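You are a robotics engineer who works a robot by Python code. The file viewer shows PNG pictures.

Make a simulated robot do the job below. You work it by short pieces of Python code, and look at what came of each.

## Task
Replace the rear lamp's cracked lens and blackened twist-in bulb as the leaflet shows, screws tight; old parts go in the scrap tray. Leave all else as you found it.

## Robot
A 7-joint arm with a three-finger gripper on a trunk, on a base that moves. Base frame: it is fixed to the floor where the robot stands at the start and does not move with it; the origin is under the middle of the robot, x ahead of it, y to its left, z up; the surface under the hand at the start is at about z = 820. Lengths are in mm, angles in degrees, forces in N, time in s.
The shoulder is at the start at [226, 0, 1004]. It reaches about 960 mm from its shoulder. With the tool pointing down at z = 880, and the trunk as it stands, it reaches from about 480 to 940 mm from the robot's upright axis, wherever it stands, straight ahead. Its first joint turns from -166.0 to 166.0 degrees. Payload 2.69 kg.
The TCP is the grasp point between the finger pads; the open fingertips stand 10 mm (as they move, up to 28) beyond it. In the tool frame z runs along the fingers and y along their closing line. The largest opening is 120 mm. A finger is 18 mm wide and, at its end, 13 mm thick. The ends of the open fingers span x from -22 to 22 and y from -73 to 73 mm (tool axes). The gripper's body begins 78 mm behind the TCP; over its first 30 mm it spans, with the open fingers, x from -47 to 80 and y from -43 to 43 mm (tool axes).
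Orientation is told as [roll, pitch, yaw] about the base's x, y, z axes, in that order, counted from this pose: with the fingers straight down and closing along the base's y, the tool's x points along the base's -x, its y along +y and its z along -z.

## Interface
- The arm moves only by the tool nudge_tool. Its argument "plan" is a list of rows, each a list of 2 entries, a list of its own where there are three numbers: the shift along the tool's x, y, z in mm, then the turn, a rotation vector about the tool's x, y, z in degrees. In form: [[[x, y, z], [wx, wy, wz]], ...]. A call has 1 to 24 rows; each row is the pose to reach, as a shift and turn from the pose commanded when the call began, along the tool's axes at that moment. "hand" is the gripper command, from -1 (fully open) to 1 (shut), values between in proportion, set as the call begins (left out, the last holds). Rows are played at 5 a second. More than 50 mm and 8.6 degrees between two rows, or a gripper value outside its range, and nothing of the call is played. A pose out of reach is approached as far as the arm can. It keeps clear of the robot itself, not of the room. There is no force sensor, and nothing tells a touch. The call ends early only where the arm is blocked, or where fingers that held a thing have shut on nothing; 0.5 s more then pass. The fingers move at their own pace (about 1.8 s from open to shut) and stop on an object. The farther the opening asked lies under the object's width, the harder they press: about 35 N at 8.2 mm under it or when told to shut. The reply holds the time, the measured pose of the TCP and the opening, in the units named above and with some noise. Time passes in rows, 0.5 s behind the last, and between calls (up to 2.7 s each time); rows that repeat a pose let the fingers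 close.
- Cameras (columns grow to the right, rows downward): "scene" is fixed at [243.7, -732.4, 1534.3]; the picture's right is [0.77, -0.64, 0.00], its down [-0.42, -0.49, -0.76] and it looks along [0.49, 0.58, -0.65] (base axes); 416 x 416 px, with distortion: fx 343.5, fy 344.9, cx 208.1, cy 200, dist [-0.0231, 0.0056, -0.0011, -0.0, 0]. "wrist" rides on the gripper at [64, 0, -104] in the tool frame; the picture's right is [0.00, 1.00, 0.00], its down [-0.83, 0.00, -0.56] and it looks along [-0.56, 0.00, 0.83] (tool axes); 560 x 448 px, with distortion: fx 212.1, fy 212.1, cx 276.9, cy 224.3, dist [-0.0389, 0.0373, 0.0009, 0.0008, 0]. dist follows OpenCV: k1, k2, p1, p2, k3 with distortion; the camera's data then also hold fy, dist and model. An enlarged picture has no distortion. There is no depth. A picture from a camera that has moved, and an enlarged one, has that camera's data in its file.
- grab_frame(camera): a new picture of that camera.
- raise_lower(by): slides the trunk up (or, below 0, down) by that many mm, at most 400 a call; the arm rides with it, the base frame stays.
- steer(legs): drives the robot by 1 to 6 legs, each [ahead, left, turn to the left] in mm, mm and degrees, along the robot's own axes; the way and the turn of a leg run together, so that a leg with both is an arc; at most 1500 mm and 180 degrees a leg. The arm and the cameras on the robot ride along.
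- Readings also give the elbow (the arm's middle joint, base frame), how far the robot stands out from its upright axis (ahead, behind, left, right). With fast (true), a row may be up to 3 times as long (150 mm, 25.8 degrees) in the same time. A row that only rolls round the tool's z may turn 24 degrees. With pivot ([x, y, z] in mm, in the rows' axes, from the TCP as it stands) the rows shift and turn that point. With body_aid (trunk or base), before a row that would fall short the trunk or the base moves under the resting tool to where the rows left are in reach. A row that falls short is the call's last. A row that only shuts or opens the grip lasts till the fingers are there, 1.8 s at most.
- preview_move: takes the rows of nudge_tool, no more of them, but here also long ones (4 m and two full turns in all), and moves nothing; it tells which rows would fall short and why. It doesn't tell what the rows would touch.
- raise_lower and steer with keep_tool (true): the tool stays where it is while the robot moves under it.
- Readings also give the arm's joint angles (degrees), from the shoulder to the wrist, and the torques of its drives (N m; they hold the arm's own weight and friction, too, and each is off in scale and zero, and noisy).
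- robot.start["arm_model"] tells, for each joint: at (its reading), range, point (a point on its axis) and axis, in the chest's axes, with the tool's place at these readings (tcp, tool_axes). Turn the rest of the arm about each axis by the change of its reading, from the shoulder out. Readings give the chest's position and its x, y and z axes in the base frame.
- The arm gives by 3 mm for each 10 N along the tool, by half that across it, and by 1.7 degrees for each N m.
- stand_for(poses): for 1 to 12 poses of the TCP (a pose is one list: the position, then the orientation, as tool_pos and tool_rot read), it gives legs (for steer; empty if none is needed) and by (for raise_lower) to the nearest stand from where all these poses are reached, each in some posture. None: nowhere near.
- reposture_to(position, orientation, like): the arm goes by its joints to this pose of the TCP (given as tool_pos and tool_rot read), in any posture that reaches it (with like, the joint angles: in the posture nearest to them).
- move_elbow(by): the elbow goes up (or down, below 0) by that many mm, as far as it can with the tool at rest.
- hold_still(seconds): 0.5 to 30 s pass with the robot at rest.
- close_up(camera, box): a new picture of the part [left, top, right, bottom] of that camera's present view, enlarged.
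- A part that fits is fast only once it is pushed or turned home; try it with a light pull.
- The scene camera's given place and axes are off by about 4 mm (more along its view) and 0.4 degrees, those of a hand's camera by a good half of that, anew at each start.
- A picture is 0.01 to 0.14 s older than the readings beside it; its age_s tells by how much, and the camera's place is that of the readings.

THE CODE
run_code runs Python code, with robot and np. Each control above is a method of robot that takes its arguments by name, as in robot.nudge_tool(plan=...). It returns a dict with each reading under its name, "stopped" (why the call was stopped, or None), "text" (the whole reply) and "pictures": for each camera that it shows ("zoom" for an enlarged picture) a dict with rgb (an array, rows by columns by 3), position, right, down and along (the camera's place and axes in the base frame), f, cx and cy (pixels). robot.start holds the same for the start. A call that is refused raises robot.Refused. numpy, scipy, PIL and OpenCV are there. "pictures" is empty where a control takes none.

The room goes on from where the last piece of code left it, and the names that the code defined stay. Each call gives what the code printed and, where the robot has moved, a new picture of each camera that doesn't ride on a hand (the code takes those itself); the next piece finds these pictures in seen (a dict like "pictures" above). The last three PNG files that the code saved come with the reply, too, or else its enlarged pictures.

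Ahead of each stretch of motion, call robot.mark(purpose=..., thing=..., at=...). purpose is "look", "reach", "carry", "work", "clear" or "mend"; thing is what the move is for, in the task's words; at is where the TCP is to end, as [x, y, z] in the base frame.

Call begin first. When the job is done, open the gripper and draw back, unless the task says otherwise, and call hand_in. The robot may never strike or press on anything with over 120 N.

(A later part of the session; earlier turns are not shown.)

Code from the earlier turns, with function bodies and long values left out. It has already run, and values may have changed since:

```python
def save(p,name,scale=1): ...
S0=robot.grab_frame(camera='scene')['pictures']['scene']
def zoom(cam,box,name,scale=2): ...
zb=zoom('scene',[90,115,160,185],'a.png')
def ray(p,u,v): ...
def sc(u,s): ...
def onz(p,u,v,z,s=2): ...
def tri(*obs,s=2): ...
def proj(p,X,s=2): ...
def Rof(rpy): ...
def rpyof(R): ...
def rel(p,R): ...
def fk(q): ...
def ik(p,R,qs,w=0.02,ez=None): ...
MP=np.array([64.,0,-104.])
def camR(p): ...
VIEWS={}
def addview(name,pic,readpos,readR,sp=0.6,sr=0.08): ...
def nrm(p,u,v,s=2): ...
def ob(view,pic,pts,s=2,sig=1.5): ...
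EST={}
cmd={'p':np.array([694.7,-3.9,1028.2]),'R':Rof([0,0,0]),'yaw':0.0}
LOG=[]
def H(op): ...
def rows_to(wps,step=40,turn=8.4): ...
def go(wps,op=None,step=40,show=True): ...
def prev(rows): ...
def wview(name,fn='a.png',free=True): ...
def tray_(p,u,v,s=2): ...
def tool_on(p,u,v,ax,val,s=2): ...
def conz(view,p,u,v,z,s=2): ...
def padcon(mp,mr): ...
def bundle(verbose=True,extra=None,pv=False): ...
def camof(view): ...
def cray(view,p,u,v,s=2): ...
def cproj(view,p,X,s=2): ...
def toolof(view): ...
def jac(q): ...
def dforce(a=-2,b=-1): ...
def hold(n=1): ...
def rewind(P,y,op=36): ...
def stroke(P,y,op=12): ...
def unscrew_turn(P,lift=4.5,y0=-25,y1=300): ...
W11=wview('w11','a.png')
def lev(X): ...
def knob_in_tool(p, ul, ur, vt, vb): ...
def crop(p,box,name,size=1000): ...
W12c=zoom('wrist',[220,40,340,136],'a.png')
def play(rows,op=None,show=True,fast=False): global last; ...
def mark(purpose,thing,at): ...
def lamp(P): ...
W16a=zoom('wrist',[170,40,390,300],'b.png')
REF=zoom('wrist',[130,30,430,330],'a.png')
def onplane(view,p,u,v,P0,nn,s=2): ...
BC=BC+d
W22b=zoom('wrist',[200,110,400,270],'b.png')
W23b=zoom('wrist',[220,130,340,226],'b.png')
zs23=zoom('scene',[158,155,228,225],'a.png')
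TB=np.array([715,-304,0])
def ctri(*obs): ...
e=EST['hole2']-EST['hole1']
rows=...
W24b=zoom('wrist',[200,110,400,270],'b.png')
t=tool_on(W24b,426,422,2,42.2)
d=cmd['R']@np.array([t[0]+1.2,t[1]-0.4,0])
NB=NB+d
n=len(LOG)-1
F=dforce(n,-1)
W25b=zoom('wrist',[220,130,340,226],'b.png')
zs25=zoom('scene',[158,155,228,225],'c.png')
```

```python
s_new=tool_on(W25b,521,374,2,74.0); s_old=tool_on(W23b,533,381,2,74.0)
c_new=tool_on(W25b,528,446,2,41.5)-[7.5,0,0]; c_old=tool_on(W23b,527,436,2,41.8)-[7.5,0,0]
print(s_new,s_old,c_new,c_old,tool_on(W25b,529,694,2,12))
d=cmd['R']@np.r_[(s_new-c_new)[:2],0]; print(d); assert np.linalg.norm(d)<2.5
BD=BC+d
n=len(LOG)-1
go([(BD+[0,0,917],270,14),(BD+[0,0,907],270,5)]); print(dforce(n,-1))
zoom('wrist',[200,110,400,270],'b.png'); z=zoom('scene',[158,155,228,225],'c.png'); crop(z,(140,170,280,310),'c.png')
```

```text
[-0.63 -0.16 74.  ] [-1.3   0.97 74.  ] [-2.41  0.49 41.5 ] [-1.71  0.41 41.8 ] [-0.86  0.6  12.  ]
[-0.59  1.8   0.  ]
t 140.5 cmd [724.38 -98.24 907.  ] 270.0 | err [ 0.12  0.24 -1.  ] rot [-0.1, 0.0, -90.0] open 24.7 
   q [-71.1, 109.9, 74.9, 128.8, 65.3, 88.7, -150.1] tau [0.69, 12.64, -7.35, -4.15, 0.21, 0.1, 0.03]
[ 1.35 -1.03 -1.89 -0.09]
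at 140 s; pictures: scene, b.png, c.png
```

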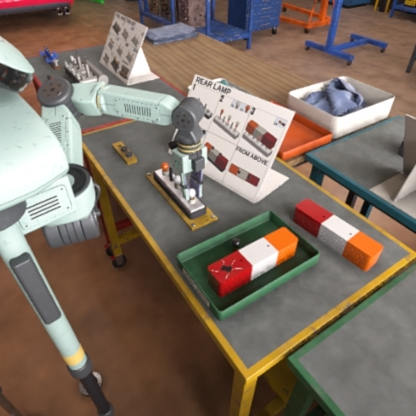

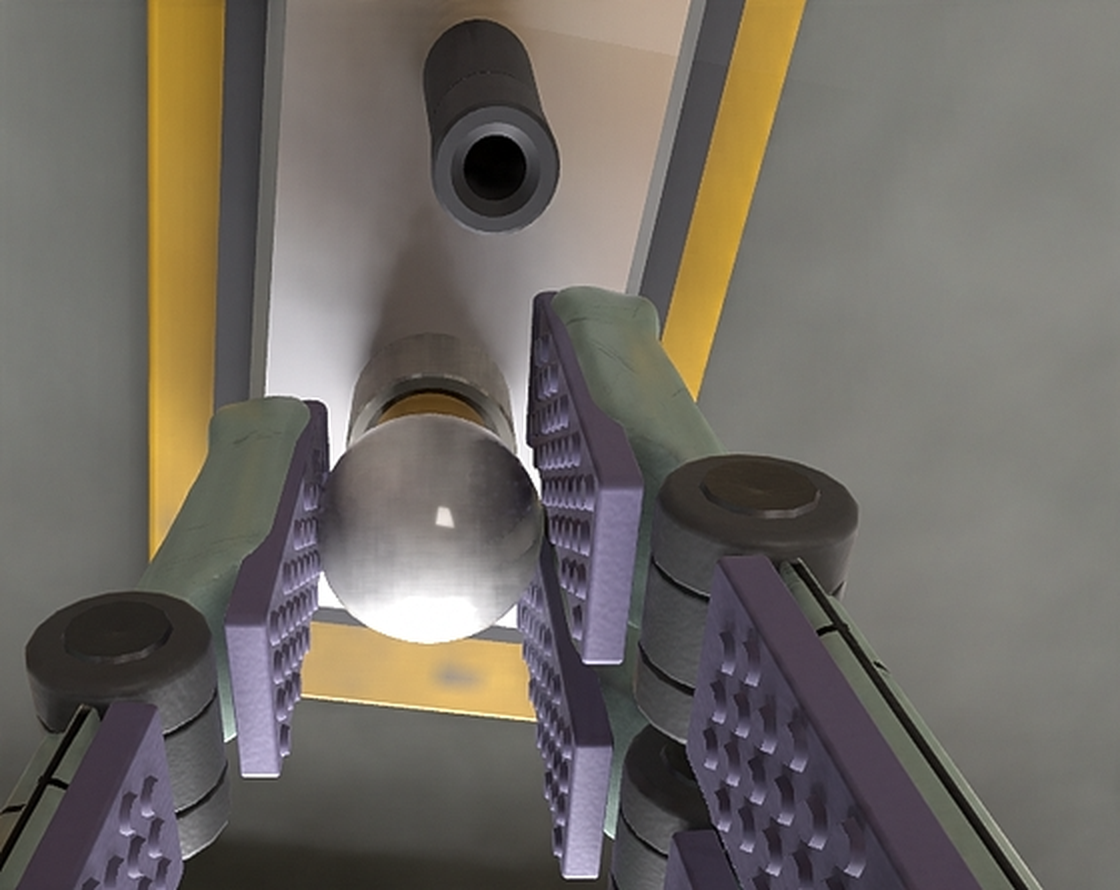

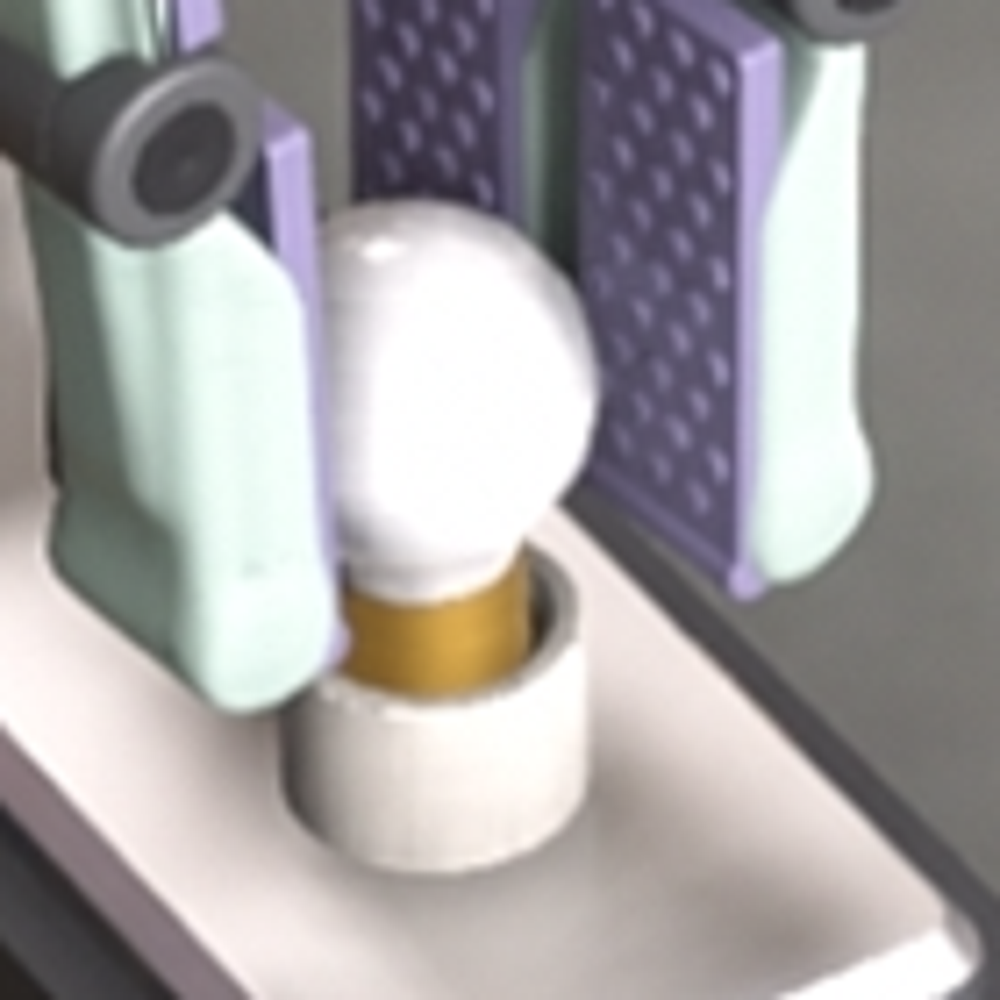

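```python
P=np.array([724.8,-99.4,899.3]); n=len(LOG)-1
mark('work','new bulb',P)
play(rows_to([(P,270,4)])+[(P,y) for y in (255,240,225,210,195)]); print(dforce(n,-1))
z=zoom('scene',[158,155,228,225],'a.png'); crop(z,(140,170,280,310),'a.png')
for y in (183,173,163):
    if abs(last['joint torques'][6])>0.18: break
    play([(P,y)]); print(dforce(n,-1))
zoom('wrist',[200,110,400,270],'b.png'); z=zoom('scene',[158,155,228,225],'c.png')
```

```text
t 142.3 cmd [724.8 -99.4 899.3] 195 | err [ 1.5 -0.1  3.9] rot [0.0, 0.5, -164.7] open 25.6 
   q [-68.0, 100.2, 71.4, 129.1, 70.7, 97.4, -79.2] tau [0.04, 12.25, -5.29, -0.74, -0.81, 0.23, 0.14]
[-7.3   0.91 -4.37 -0.22]
t 142.8 cmd [724.8 -99.4 899.3] 183 | err [ 1.5 -0.3  3.7] rot [-0.1, 0.4, -176.9] open 25.3 
   q [-67.8, 99.8, 71.4, 129.1, 70.9, 97.8, -67.5] tau [0.89, 12.28, -4.89, -1.3, -0.75, 0.4, 0.12]
[-5.56  0.21 -5.68 -0.32]
t 143.5 cmd [724.8 -99.4 899.3] 173 | err [ 2.3 -1.   1.8] rot [-0.4, 0.1, 173.5] open 25.3 
   q [-67.3, 98.8, 71.0, 129.0, 71.2, 99.1, -58.1] tau [-0.64, 13.01, -6.31, -1.99, 0.11, 0.35, 0.16]
[-4.46  3.1  -1.42 -0.3 ]
t 144.1 cmd [724.8 -99.4 899.3] 163 | err [ 2.  -0.8  1.3] rot [0.4, 0.2, 163.7] open 25.3 
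   q [-68.4, 100.7, 71.8, 129.1, 70.1, 96.6, -47.2] tau [-0.17, 13.19, -6.48, -1.5, -0.21, 0.57, 0.27]
[-5.79  2.76 -0.48 -0.51]
at 144 s; pictures: scene, a.png, b.png, c.png
```

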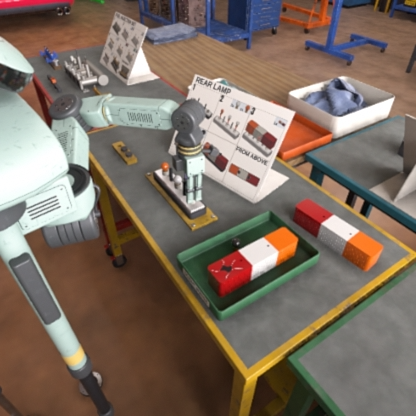

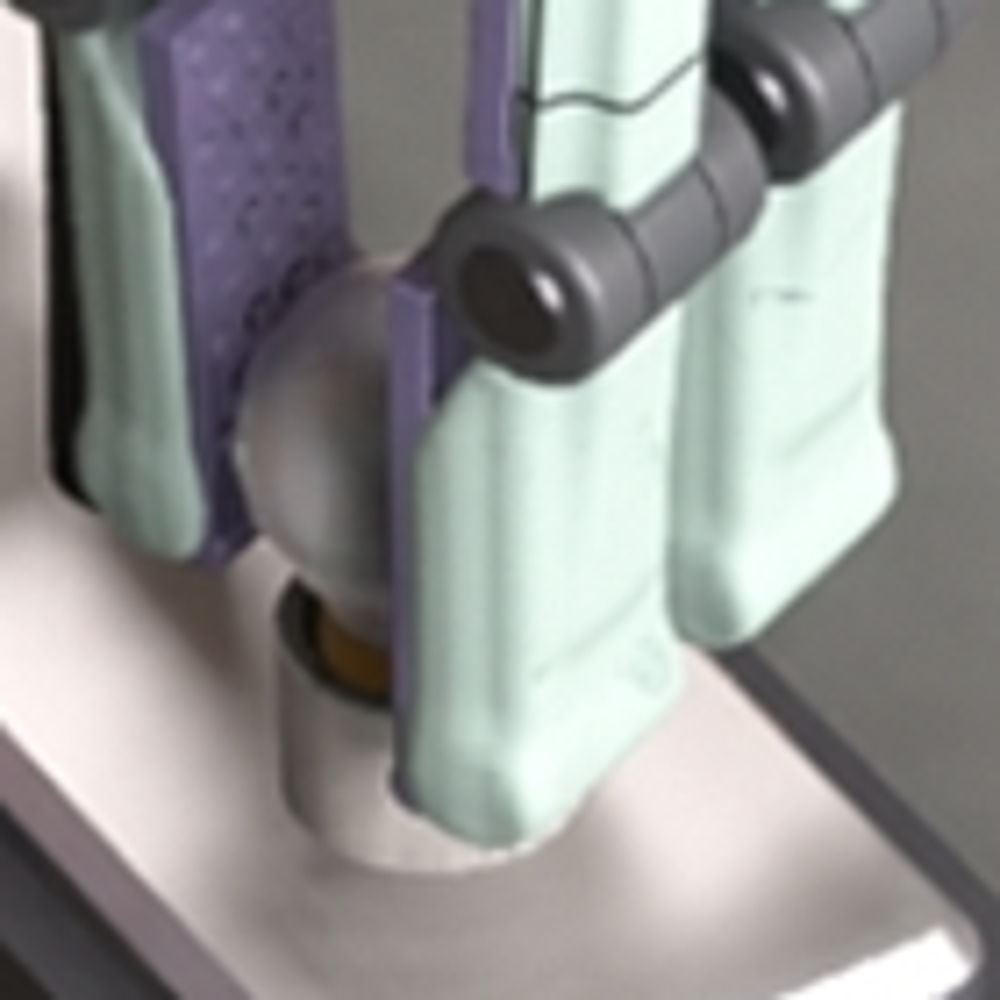

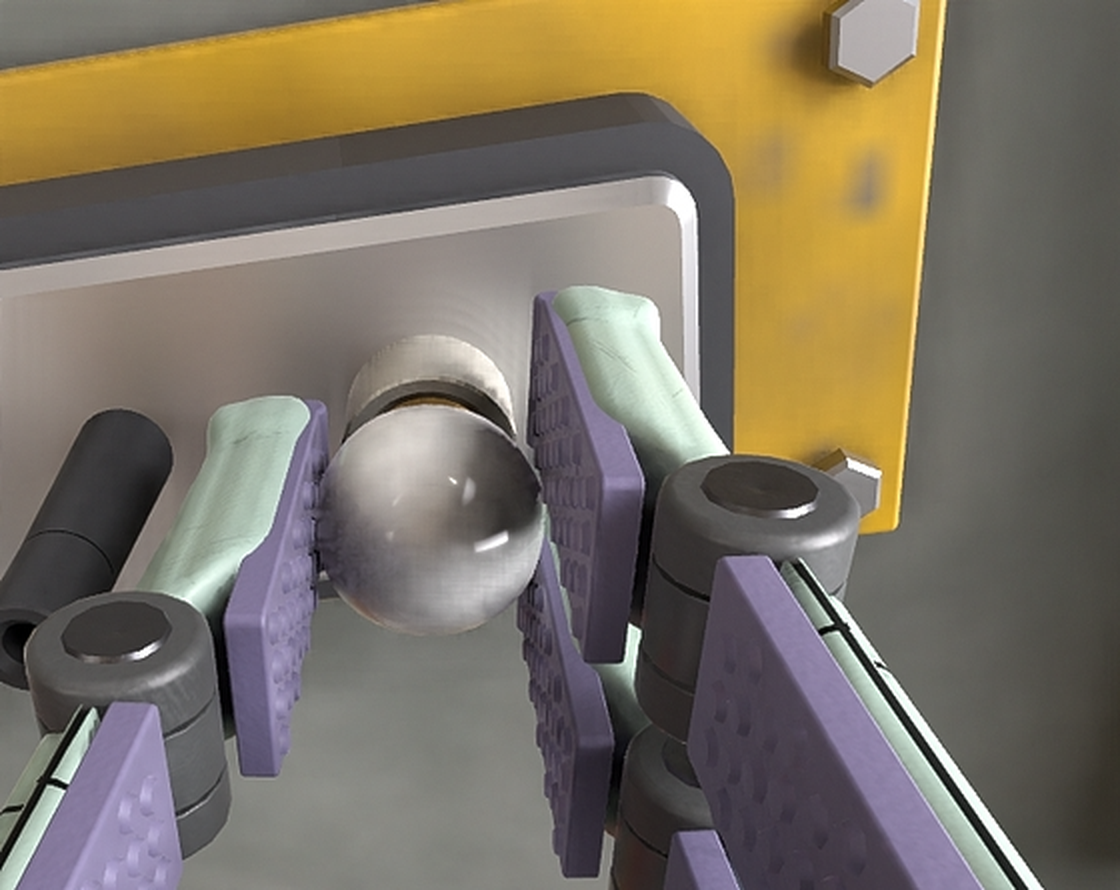

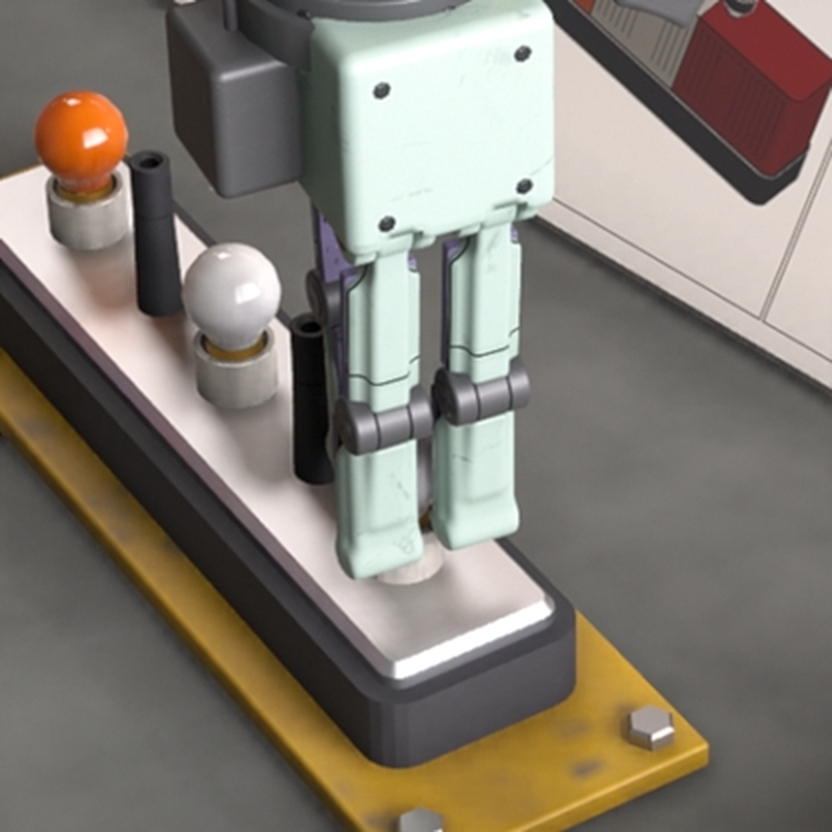

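```python
play([(P,154)])
n2=len(LOG)-1
zoom('wrist',[200,110,400,270],'a.png')
go([([725.3,-99.7,904.5],154)],step=3); print(dforce(n2,-1))
zoom('wrist',[200,110,400,270],'b.png'); z=zoom('scene',[158,155,228,225],'c.png'); crop(z,(140,170,280,310),'c.png')
```

```text
t 144.6 cmd [724.8 -99.4 899.3] 154 | err [0.9 0.4 1.7] rot [0.0, 0.0, 154.6] open 25.3 
   q [-67.9, 99.7, 71.4, 129.2, 70.8, 97.9, -38.7] tau [0.02, 13.77, -7.04, -2.04, -0.04, 0.49, 0.24]
t 145.3 cmd [725.3 -99.7 904.5] 154.0 | err [ 0.5  0.7 -3.4] rot [-0.1, -0.1, 154.2] open 24.2 
   q [-67.8, 99.8, 71.4, 129.1, 70.5, 98.0, -38.5] tau [0.65, 16.75, -12.73, -4.35, 0.05, 0.23, 0.08]
[ 1.08 -1.07 18.2  -0.  ]
at 145 s; pictures: scene, a.png, b.png, c.png
```

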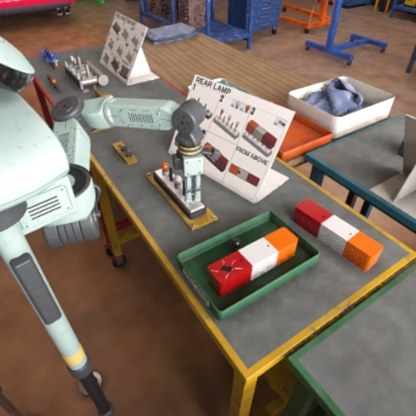

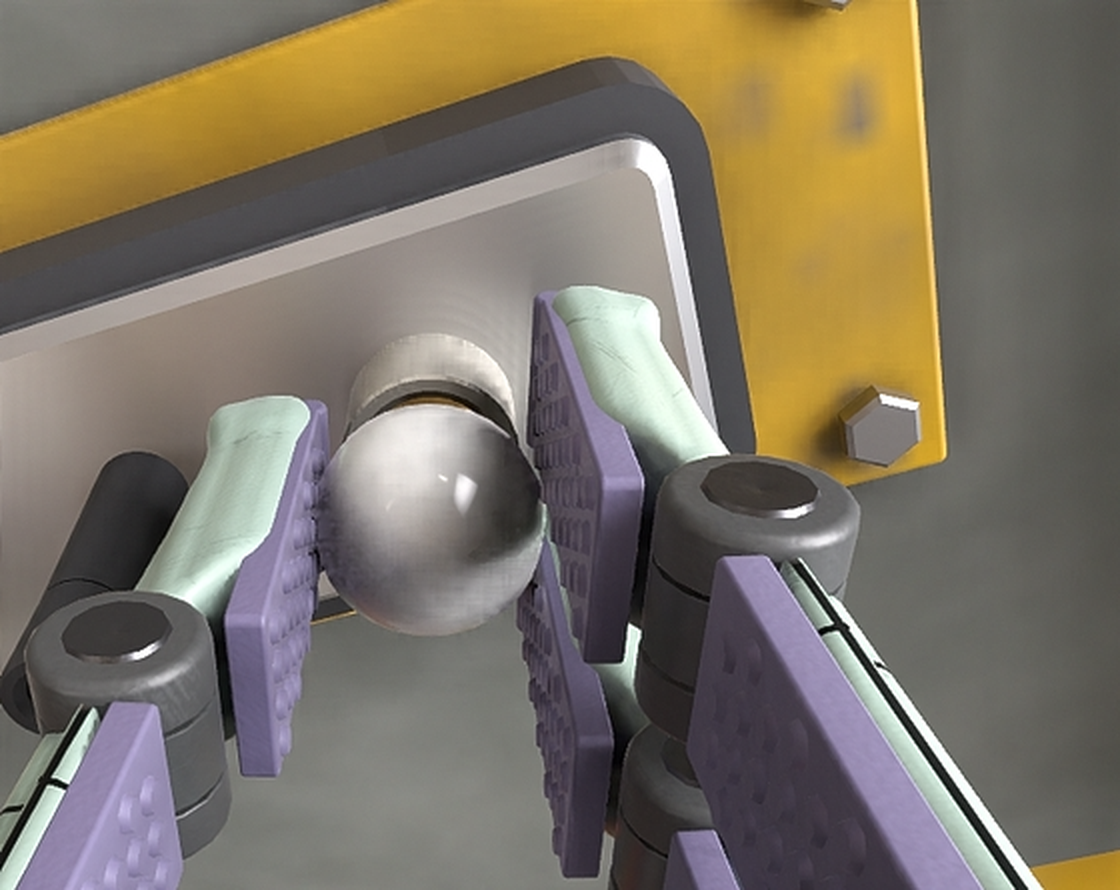

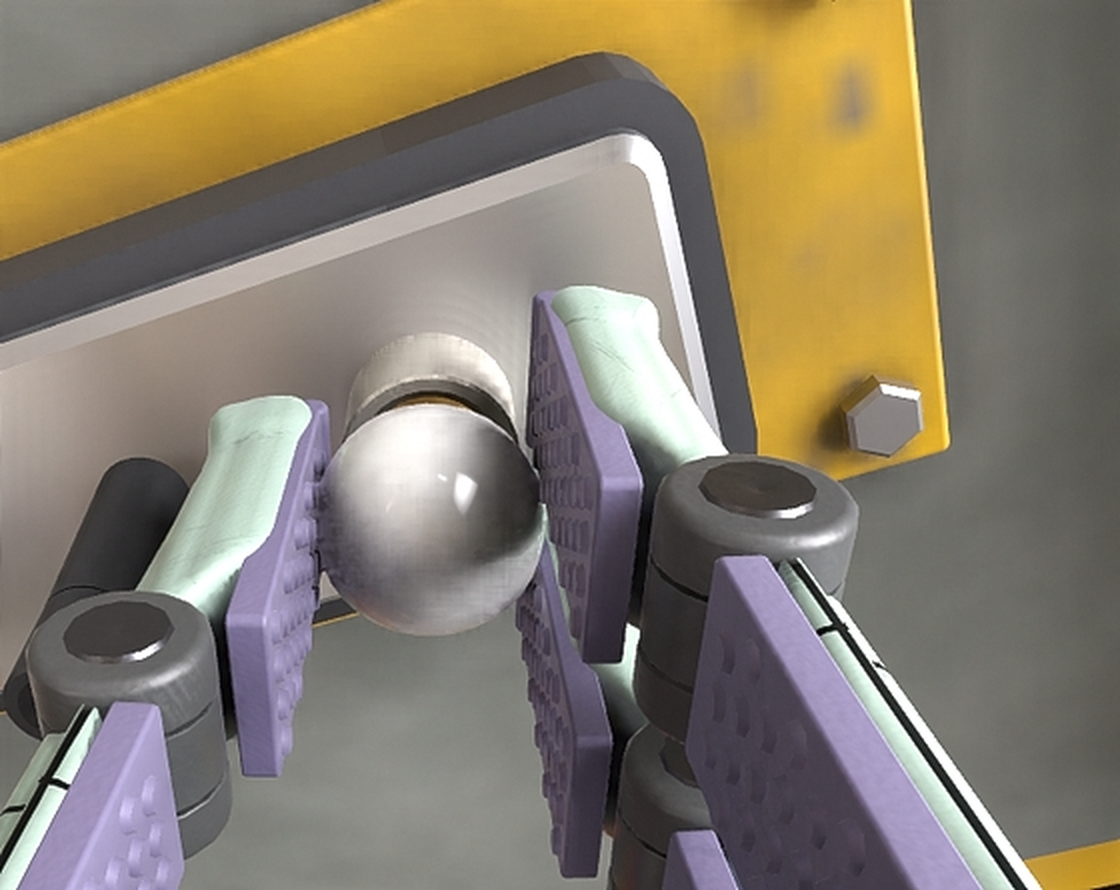

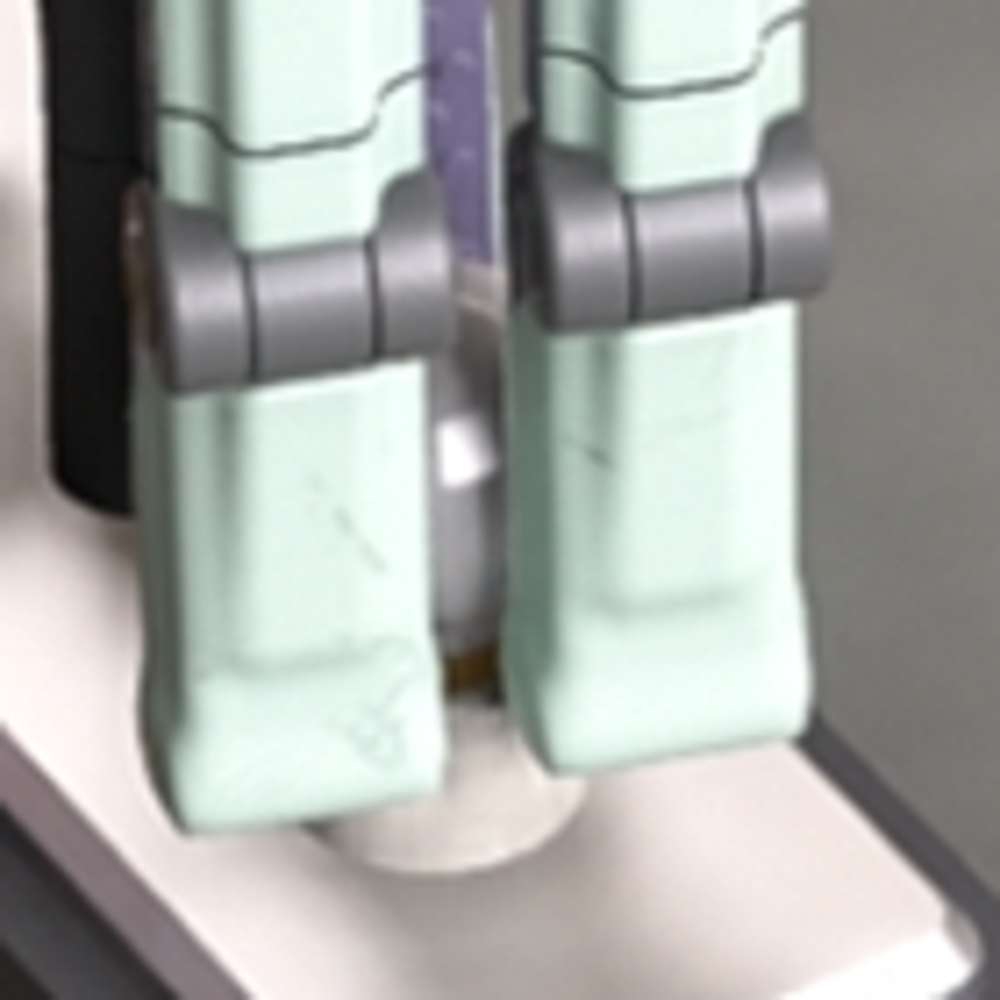

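```python
print('leaflet top right',onplane('s',S0,295,112,np.array([899,-195,821.]),np.array([-0.09,1,0]),1))
mark('clear','new bulb',[725.3,-99.7,945])
play(hold()+rows_to([([725.3,-99.7,940],154,13)]),op=34)
NL=np.array([954.8,-451.2,0])
mark('reach','new lens',NL+[0,0,865])
rows=rows_to([([735,-118,962],149,30),([920,-400,950],95),(NL+[-4,6,925],88.5,32),(NL+[0,0,913],88.5)],step=44); prev(rows); play(rows,op=84)
print(last['elbow'])
W26=wview('w26',None); W26a=zoom('wrist',[170,40,390,300],'b.png'); z=zoom('scene',[158,155,228,225],'c.png');zoom('scene',[285,160,400,275],'a.png');
```

```text
leaflet top right [1060.4  -180.47 1076.35]
t 146.7 cmd [725.3 -99.7 940. ] 154.0 | err [ 0.4 -0.2  0.9] rot [-0.1, 0.1, 153.9] open 34.7 
   q [-68.7, 106.0, 68.2, 126.0, 64.3, 97.3, -35.9] tau [0.38, 12.89, -7.35, -3.51, 0.1, -0.09, 0.0]
preview: every row is in reach
t 149.7 cmd [ 954.8 -451.2  913. ] 88.5 | err [1.1 2.4 0.8] rot [0.1, 0.1, 88.4] open 83.8 
   q [6.2, 102.7, 88.6, 47.5, 81.3, 99.5, 37.0] tau [0.25, 25.88, -6.73, -0.9, 0.11, -0.01, -0.02]
[722.0, -183.0, 1085.7]
at 150 s; pictures: scene, b.png, c.png, a.png
```

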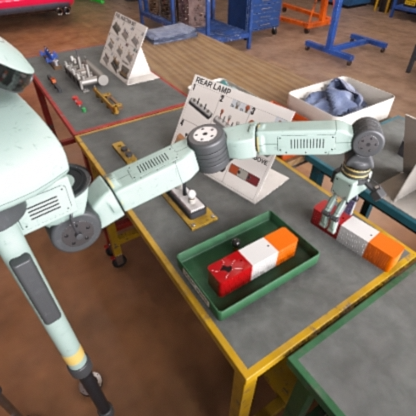

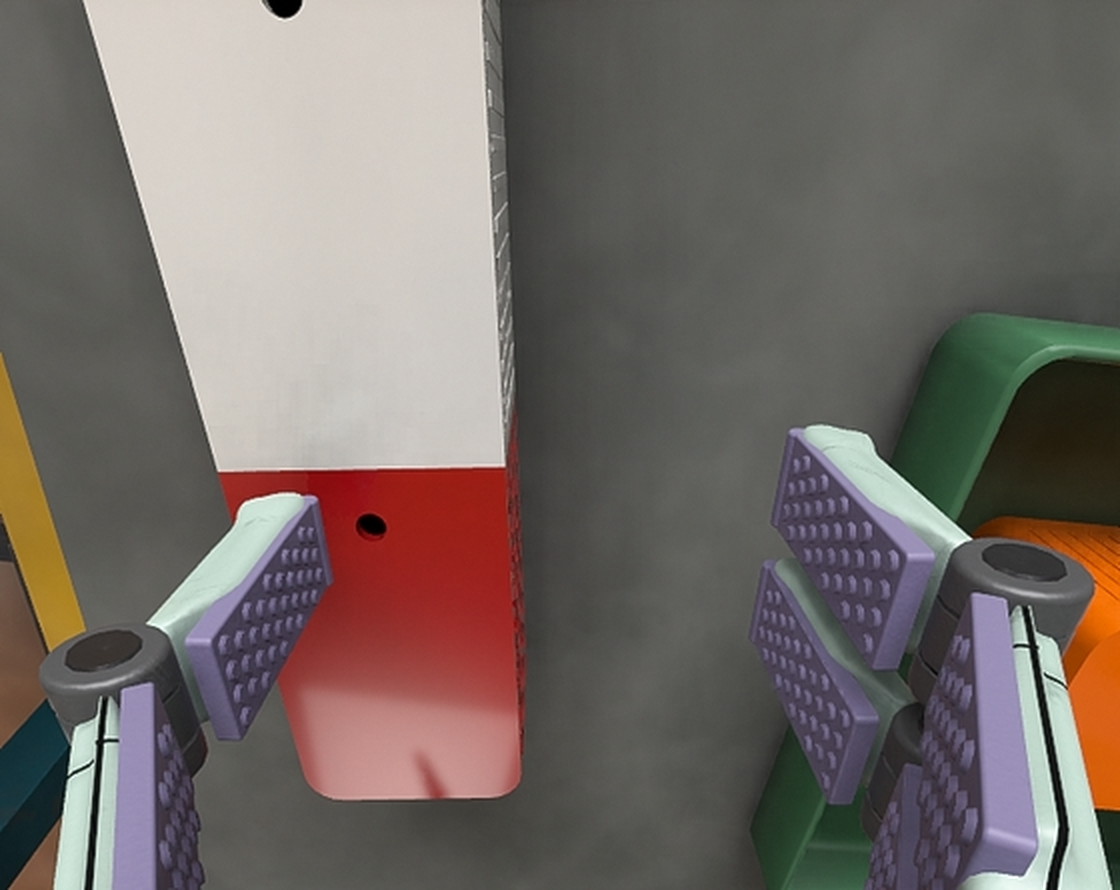

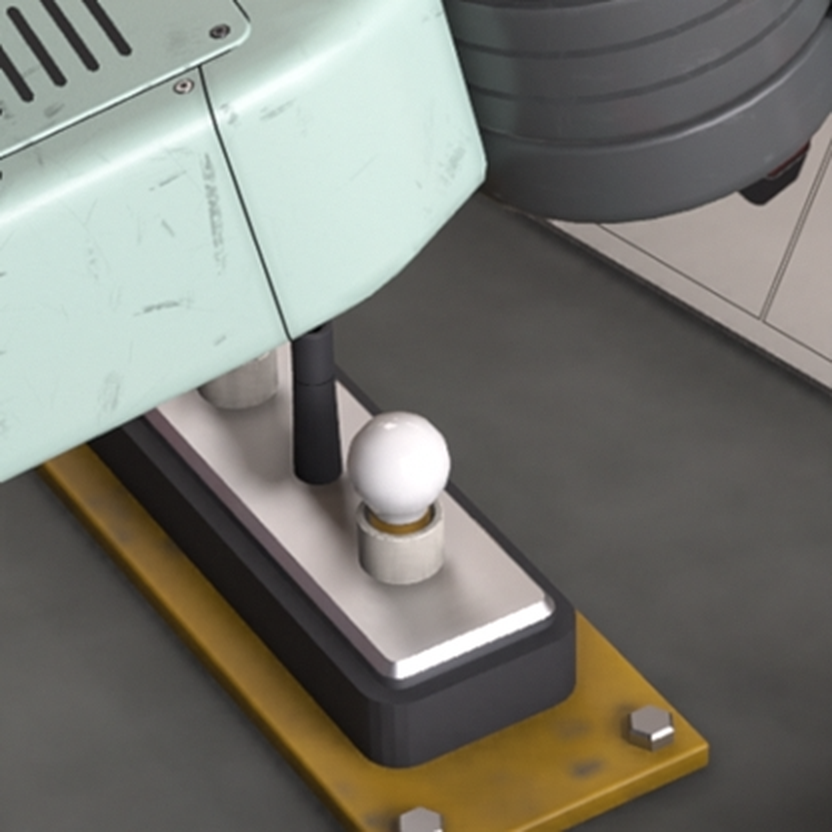

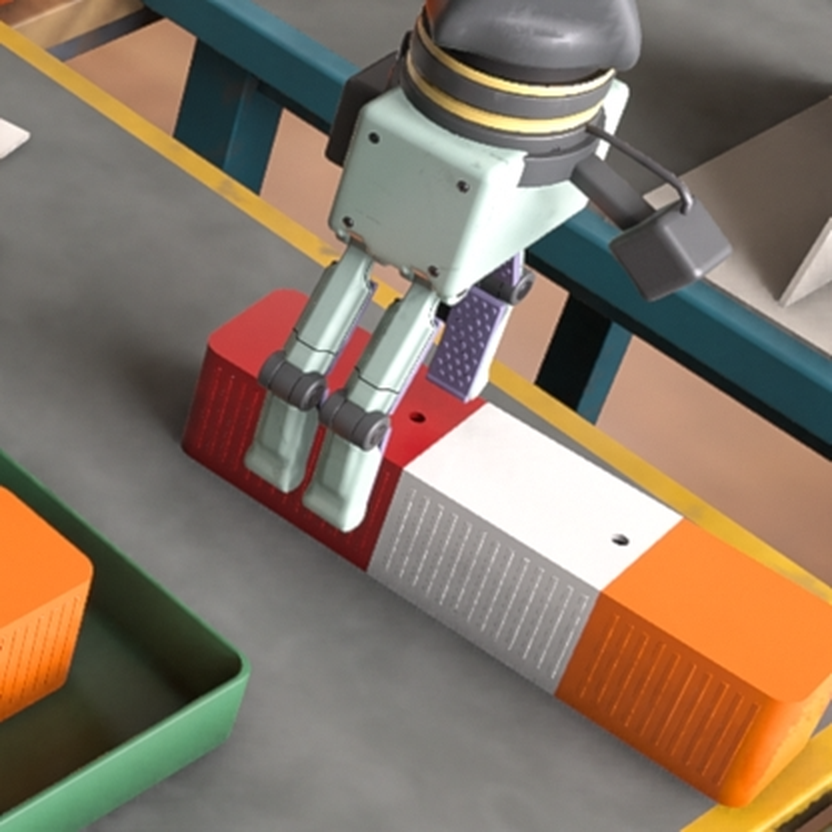

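```python
W26f=zoom('wrist',[100,0,400,300],'a.png'); zl2=zoom('scene',[300,180,410,290],'b.png')
print(ctri(('w26',W26a,371,526),('s',zoom('scene',[285,160,400,275],'c.png'),417,417)))
print([conz('w26',W26a,*q,877.5) for q in [(371,526),(218,471),(505,467)]])
```

```text
(array([ 992.75, -445.81,  877.73]), [0.4, 0.4])
[array([ 992.75, -446.11,  877.5 ]), array([1021.92, -459.07,  877.5 ]), array([ 963.43, -458.57,  877.5 ])]
at 150 s; pictures: a.png, b.png, c.png
```

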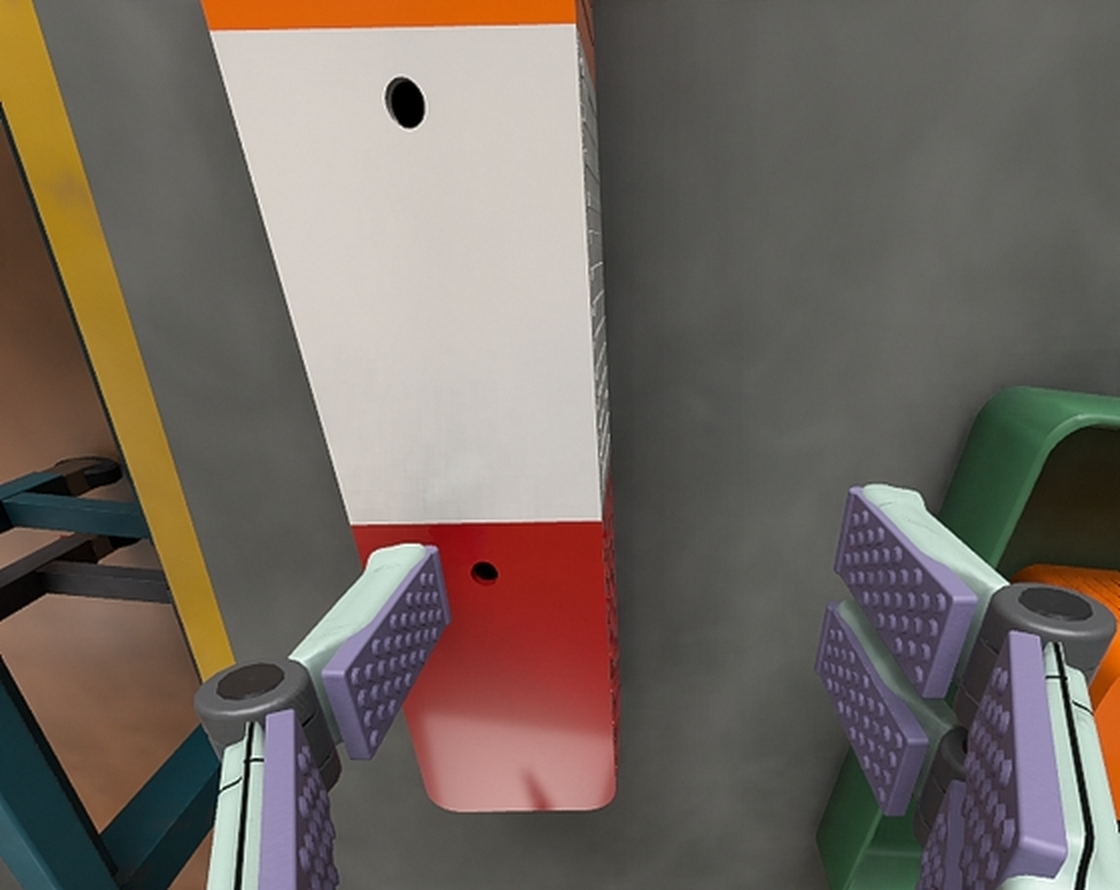

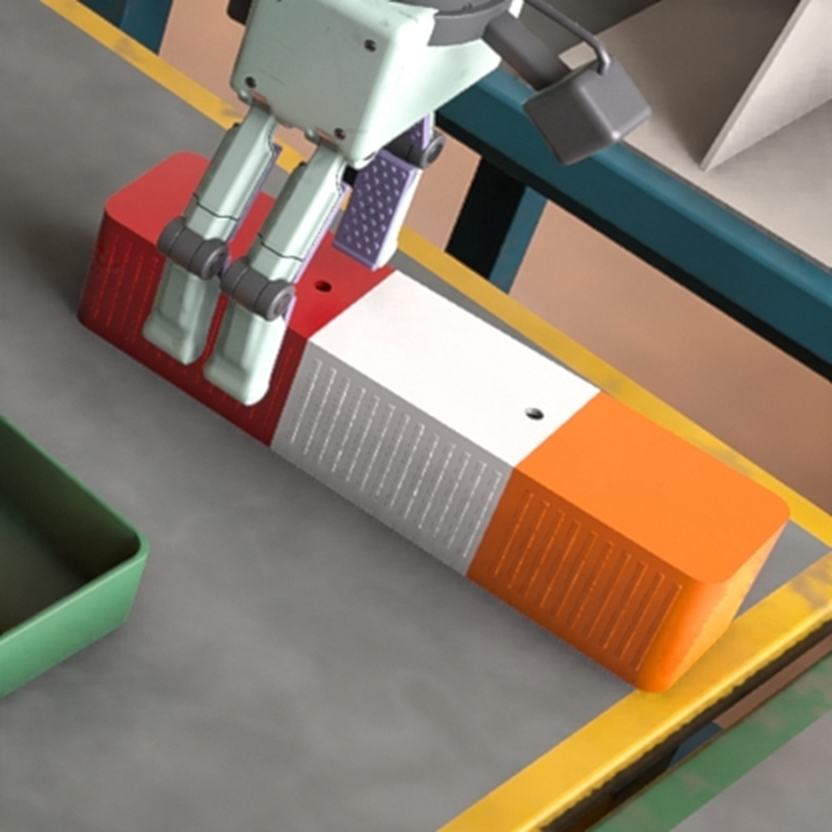

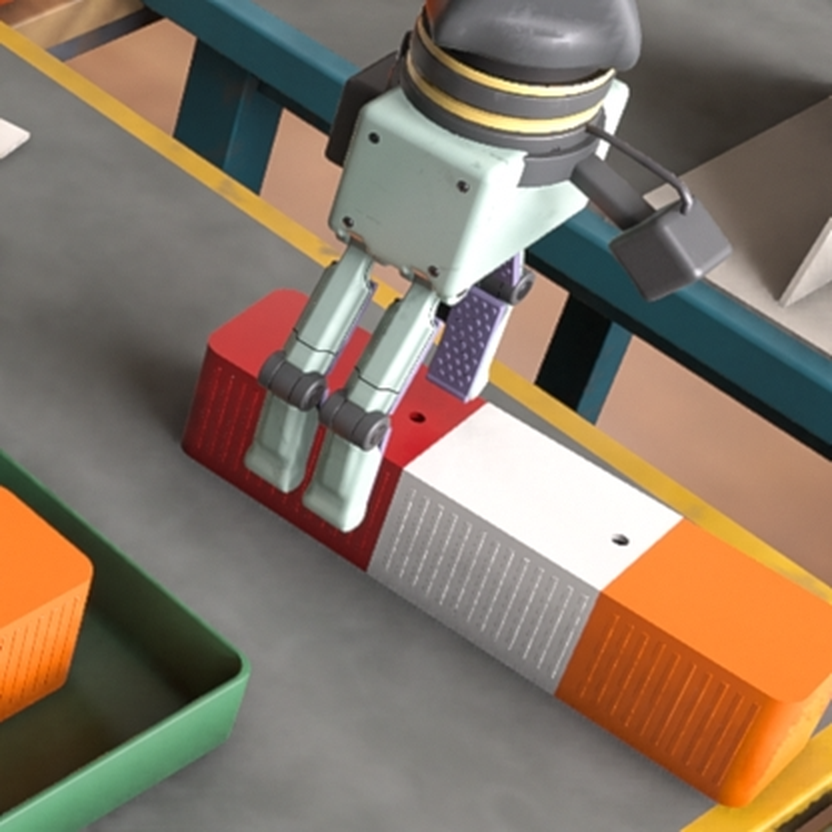

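```python
hA=conz('w26',W26f,405,102.5,877.6); hB=conz('w26',W26f,484,573,877.6); print(hA,hB,np.linalg.norm(hA-hB))
mid=(hA+hB)/2; psi=np.degrees(np.arctan2(-(hA-hB)[1],-(hA-hB)[0])); print(mid,psi)
print(robot.preview_move(plan=[rel(np.r_[mid[:2],913],Rof([0,0,psi])),rel(np.r_[mid[:2],865],Rof([0,0,psi]))])['text'])
d=mid[:2]-toolof('w26')[0][:2]; print(d)
before=last
mark('reach','new lens',np.r_[mid[:2],865])
r=robot.steer(legs=[[float(round(d[0])),float(round(d[1])),0]]); last=r; print(r['text']); print(before['chest position'],before['robot x, y, heading'])
cmd['p']=cmd['p']+np.r_[np.round(d),0]; print(cmd)
W27=wview('w27',None); W27a=zoom('wrist',[170,40,390,300],'b.png'); print(VIEWS['w27'][0],W27['position']-cmd['R']@MP)
```

```text
[ 992.19 -532.46  877.6 ] [ 992.83 -446.03  877.6 ] 86.42570073530386
[ 992.51 -489.25  877.6 ] 89.57611214338677
would fall short: row 1, 2 (row 1: the arm is stretched; short by 16.0 mm and 0.0 degrees; no clear posture reaches the last pose from here; it does with the base 100.0 mm ahead and 0.0 to the left; it does with the tool turned by [-11.0, -11.0, 0.0] degrees about the base axes; with body_aid the robot looks for a place from which the rows are in reach)
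[ 37.14 -39.48]
t: 151.1
tool_pos: [991.8, -489.8, 913.4]
tool_rot: [0.0, 0.1, 88.5]
opening: 83.8
joint angles: [6.3, 102.8, 88.7, 47.3, 81.4, 99.6, 37.0]
joint torques: [0.2, 26.41, -6.7, -0.99, 0.02, -0.04, -0.03]
elbow: [757.1, -221.8, 1086.7]
trunk travel left (down, up): [-581.0, 33.0]
robot x, y, heading: [185.3, -148.7, 0.4]
stands out: [868.0, 306.0, 306.0, 429.0]
chest position: [313.1, -146.5, 1003.4]
chest axes: [[1.0, -0.0002, 0.0002], [0.0002, 1.0, -0.0001], [-0.0002, 0.0001, 1.0]]
[277.3, -109.1, 1003.3] [150.4, -107.7, 0.2]
{'p': array([ 991.8, -490.2,  913. ]), 'R': array([[-0.03, -1.  ,  0.  ],
       [-1.  ,  0.03,  0.  ],
       [ 0.  ,  0.  , -1.  ]]), 'yaw': 88.5}
[ 992.12 -490.13  913.22] [ 992.88 -490.32  913.3 ]
at 151 s; pictures: scene, b.png
```

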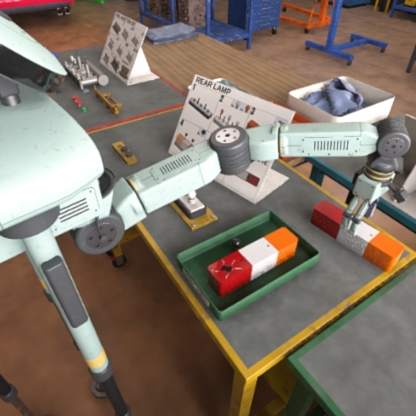

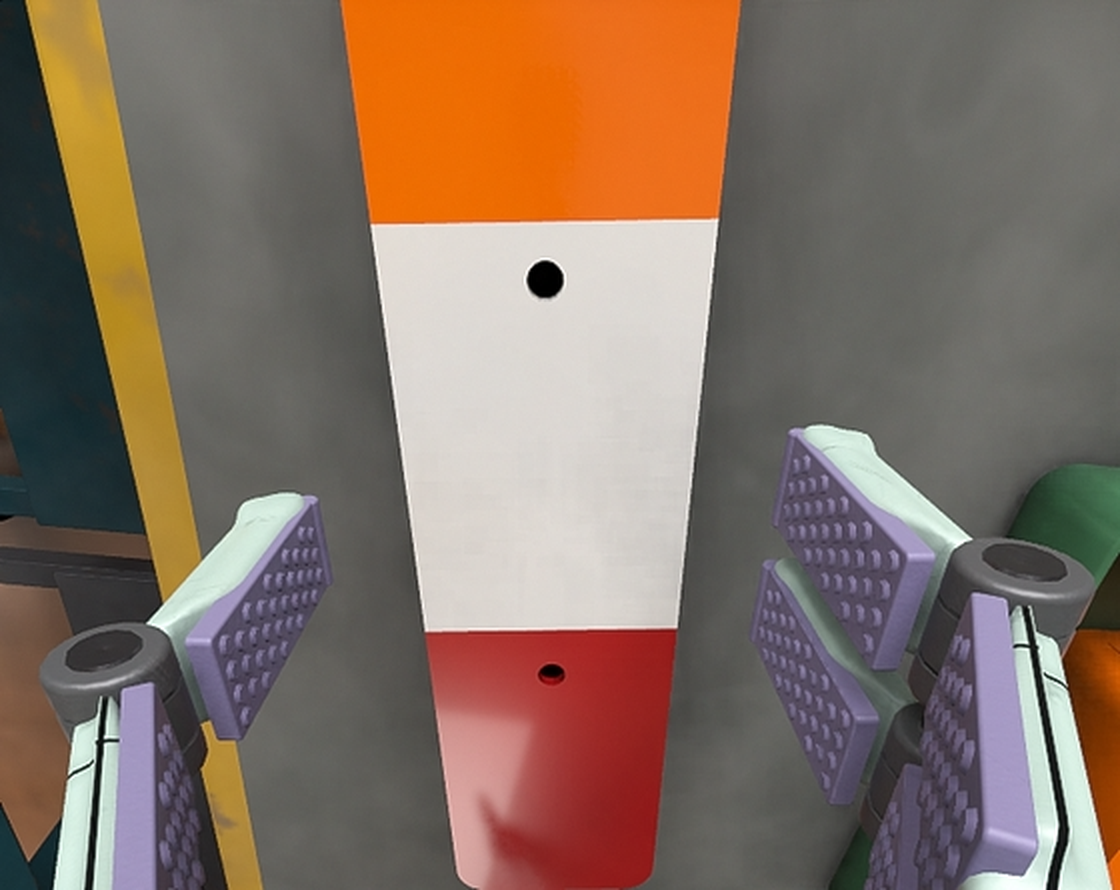

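```python
def lens_in_tool(p,a,b,z):
    A_=tool_on(p,*a,2,z); B_=tool_on(p,*b,2,z); d=A_-B_
    return (A_+B_)/2,np.degrees(np.arctan2(d[1],d[0])),np.linalg.norm(d)
o=lens_in_tool(W16a,(549.5,263),(545.5,662),35.5); nw=lens_in_tool(W27a,(545,279),(551,674),35.5); rf=lens_in_tool(REF,(549,327),(547,745),-12.3); print(o,nw,rf)
d=cmd['R']@np.r_[(nw[0]-rf[0])[:2],0]; dy=-(nw[1]-rf[1]); print(d,dy); assert np.linalg.norm(d)<5 and abs(dy)<3
NL=np.r_[cmd['p'][:2],0]+d; YN=88.5+dy
go([(NL+[0,0,895],YN),(NL+[0,0,865.5],YN)],step=17)
zoom('wrist',[130,30,430,330],'a.png')
play(hold(),op=46)
G2=zoom('wrist',[130,30,430,330],'b.png'); zoom('scene',[300,180,410,290],'c.png');
```

```text
(array([ 2.77,  0.21, 35.5 ]), np.float64(0.354344785462321), np.float64(86.01374844144536)) (array([-0.3,  0.5, 35.5]), np.float64(-1.0467256326894983), np.float64(87.1185105322351)) (array([ -0.04,   0.05, -12.3 ]), np.float64(0.12411569511931163), np.float64(85.66258204900124))
[-0.44  0.27  0.  ] 1.17084132780881
t 152.4 cmd [ 991.36 -489.93  865.5 ] 89.7 | err [ 1.04 -0.07 -0.4 ] rot [-0.1, 0.0, 89.5] open 83.8 
   q [4.8, 99.2, 90.2, 51.1, 82.7, 95.6, 34.4] tau [-0.25, 26.31, -7.15, -1.14, 0.05, 0.05, -0.06]
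t 153.3 cmd [ 991.36 -489.93  865.5 ] 89.7 | err [ 0.74  0.03 -0.3 ] rot [-0.1, 0.0, 89.5] open 58.1 
   q [4.7, 99.2, 90.1, 51.2, 82.7, 95.6, 34.3] tau [0.55, 26.14, -6.92, -1.81, 0.12, 0.05, 0.05]
at 153 s; pictures: scene, a.png, b.png, c.png
```

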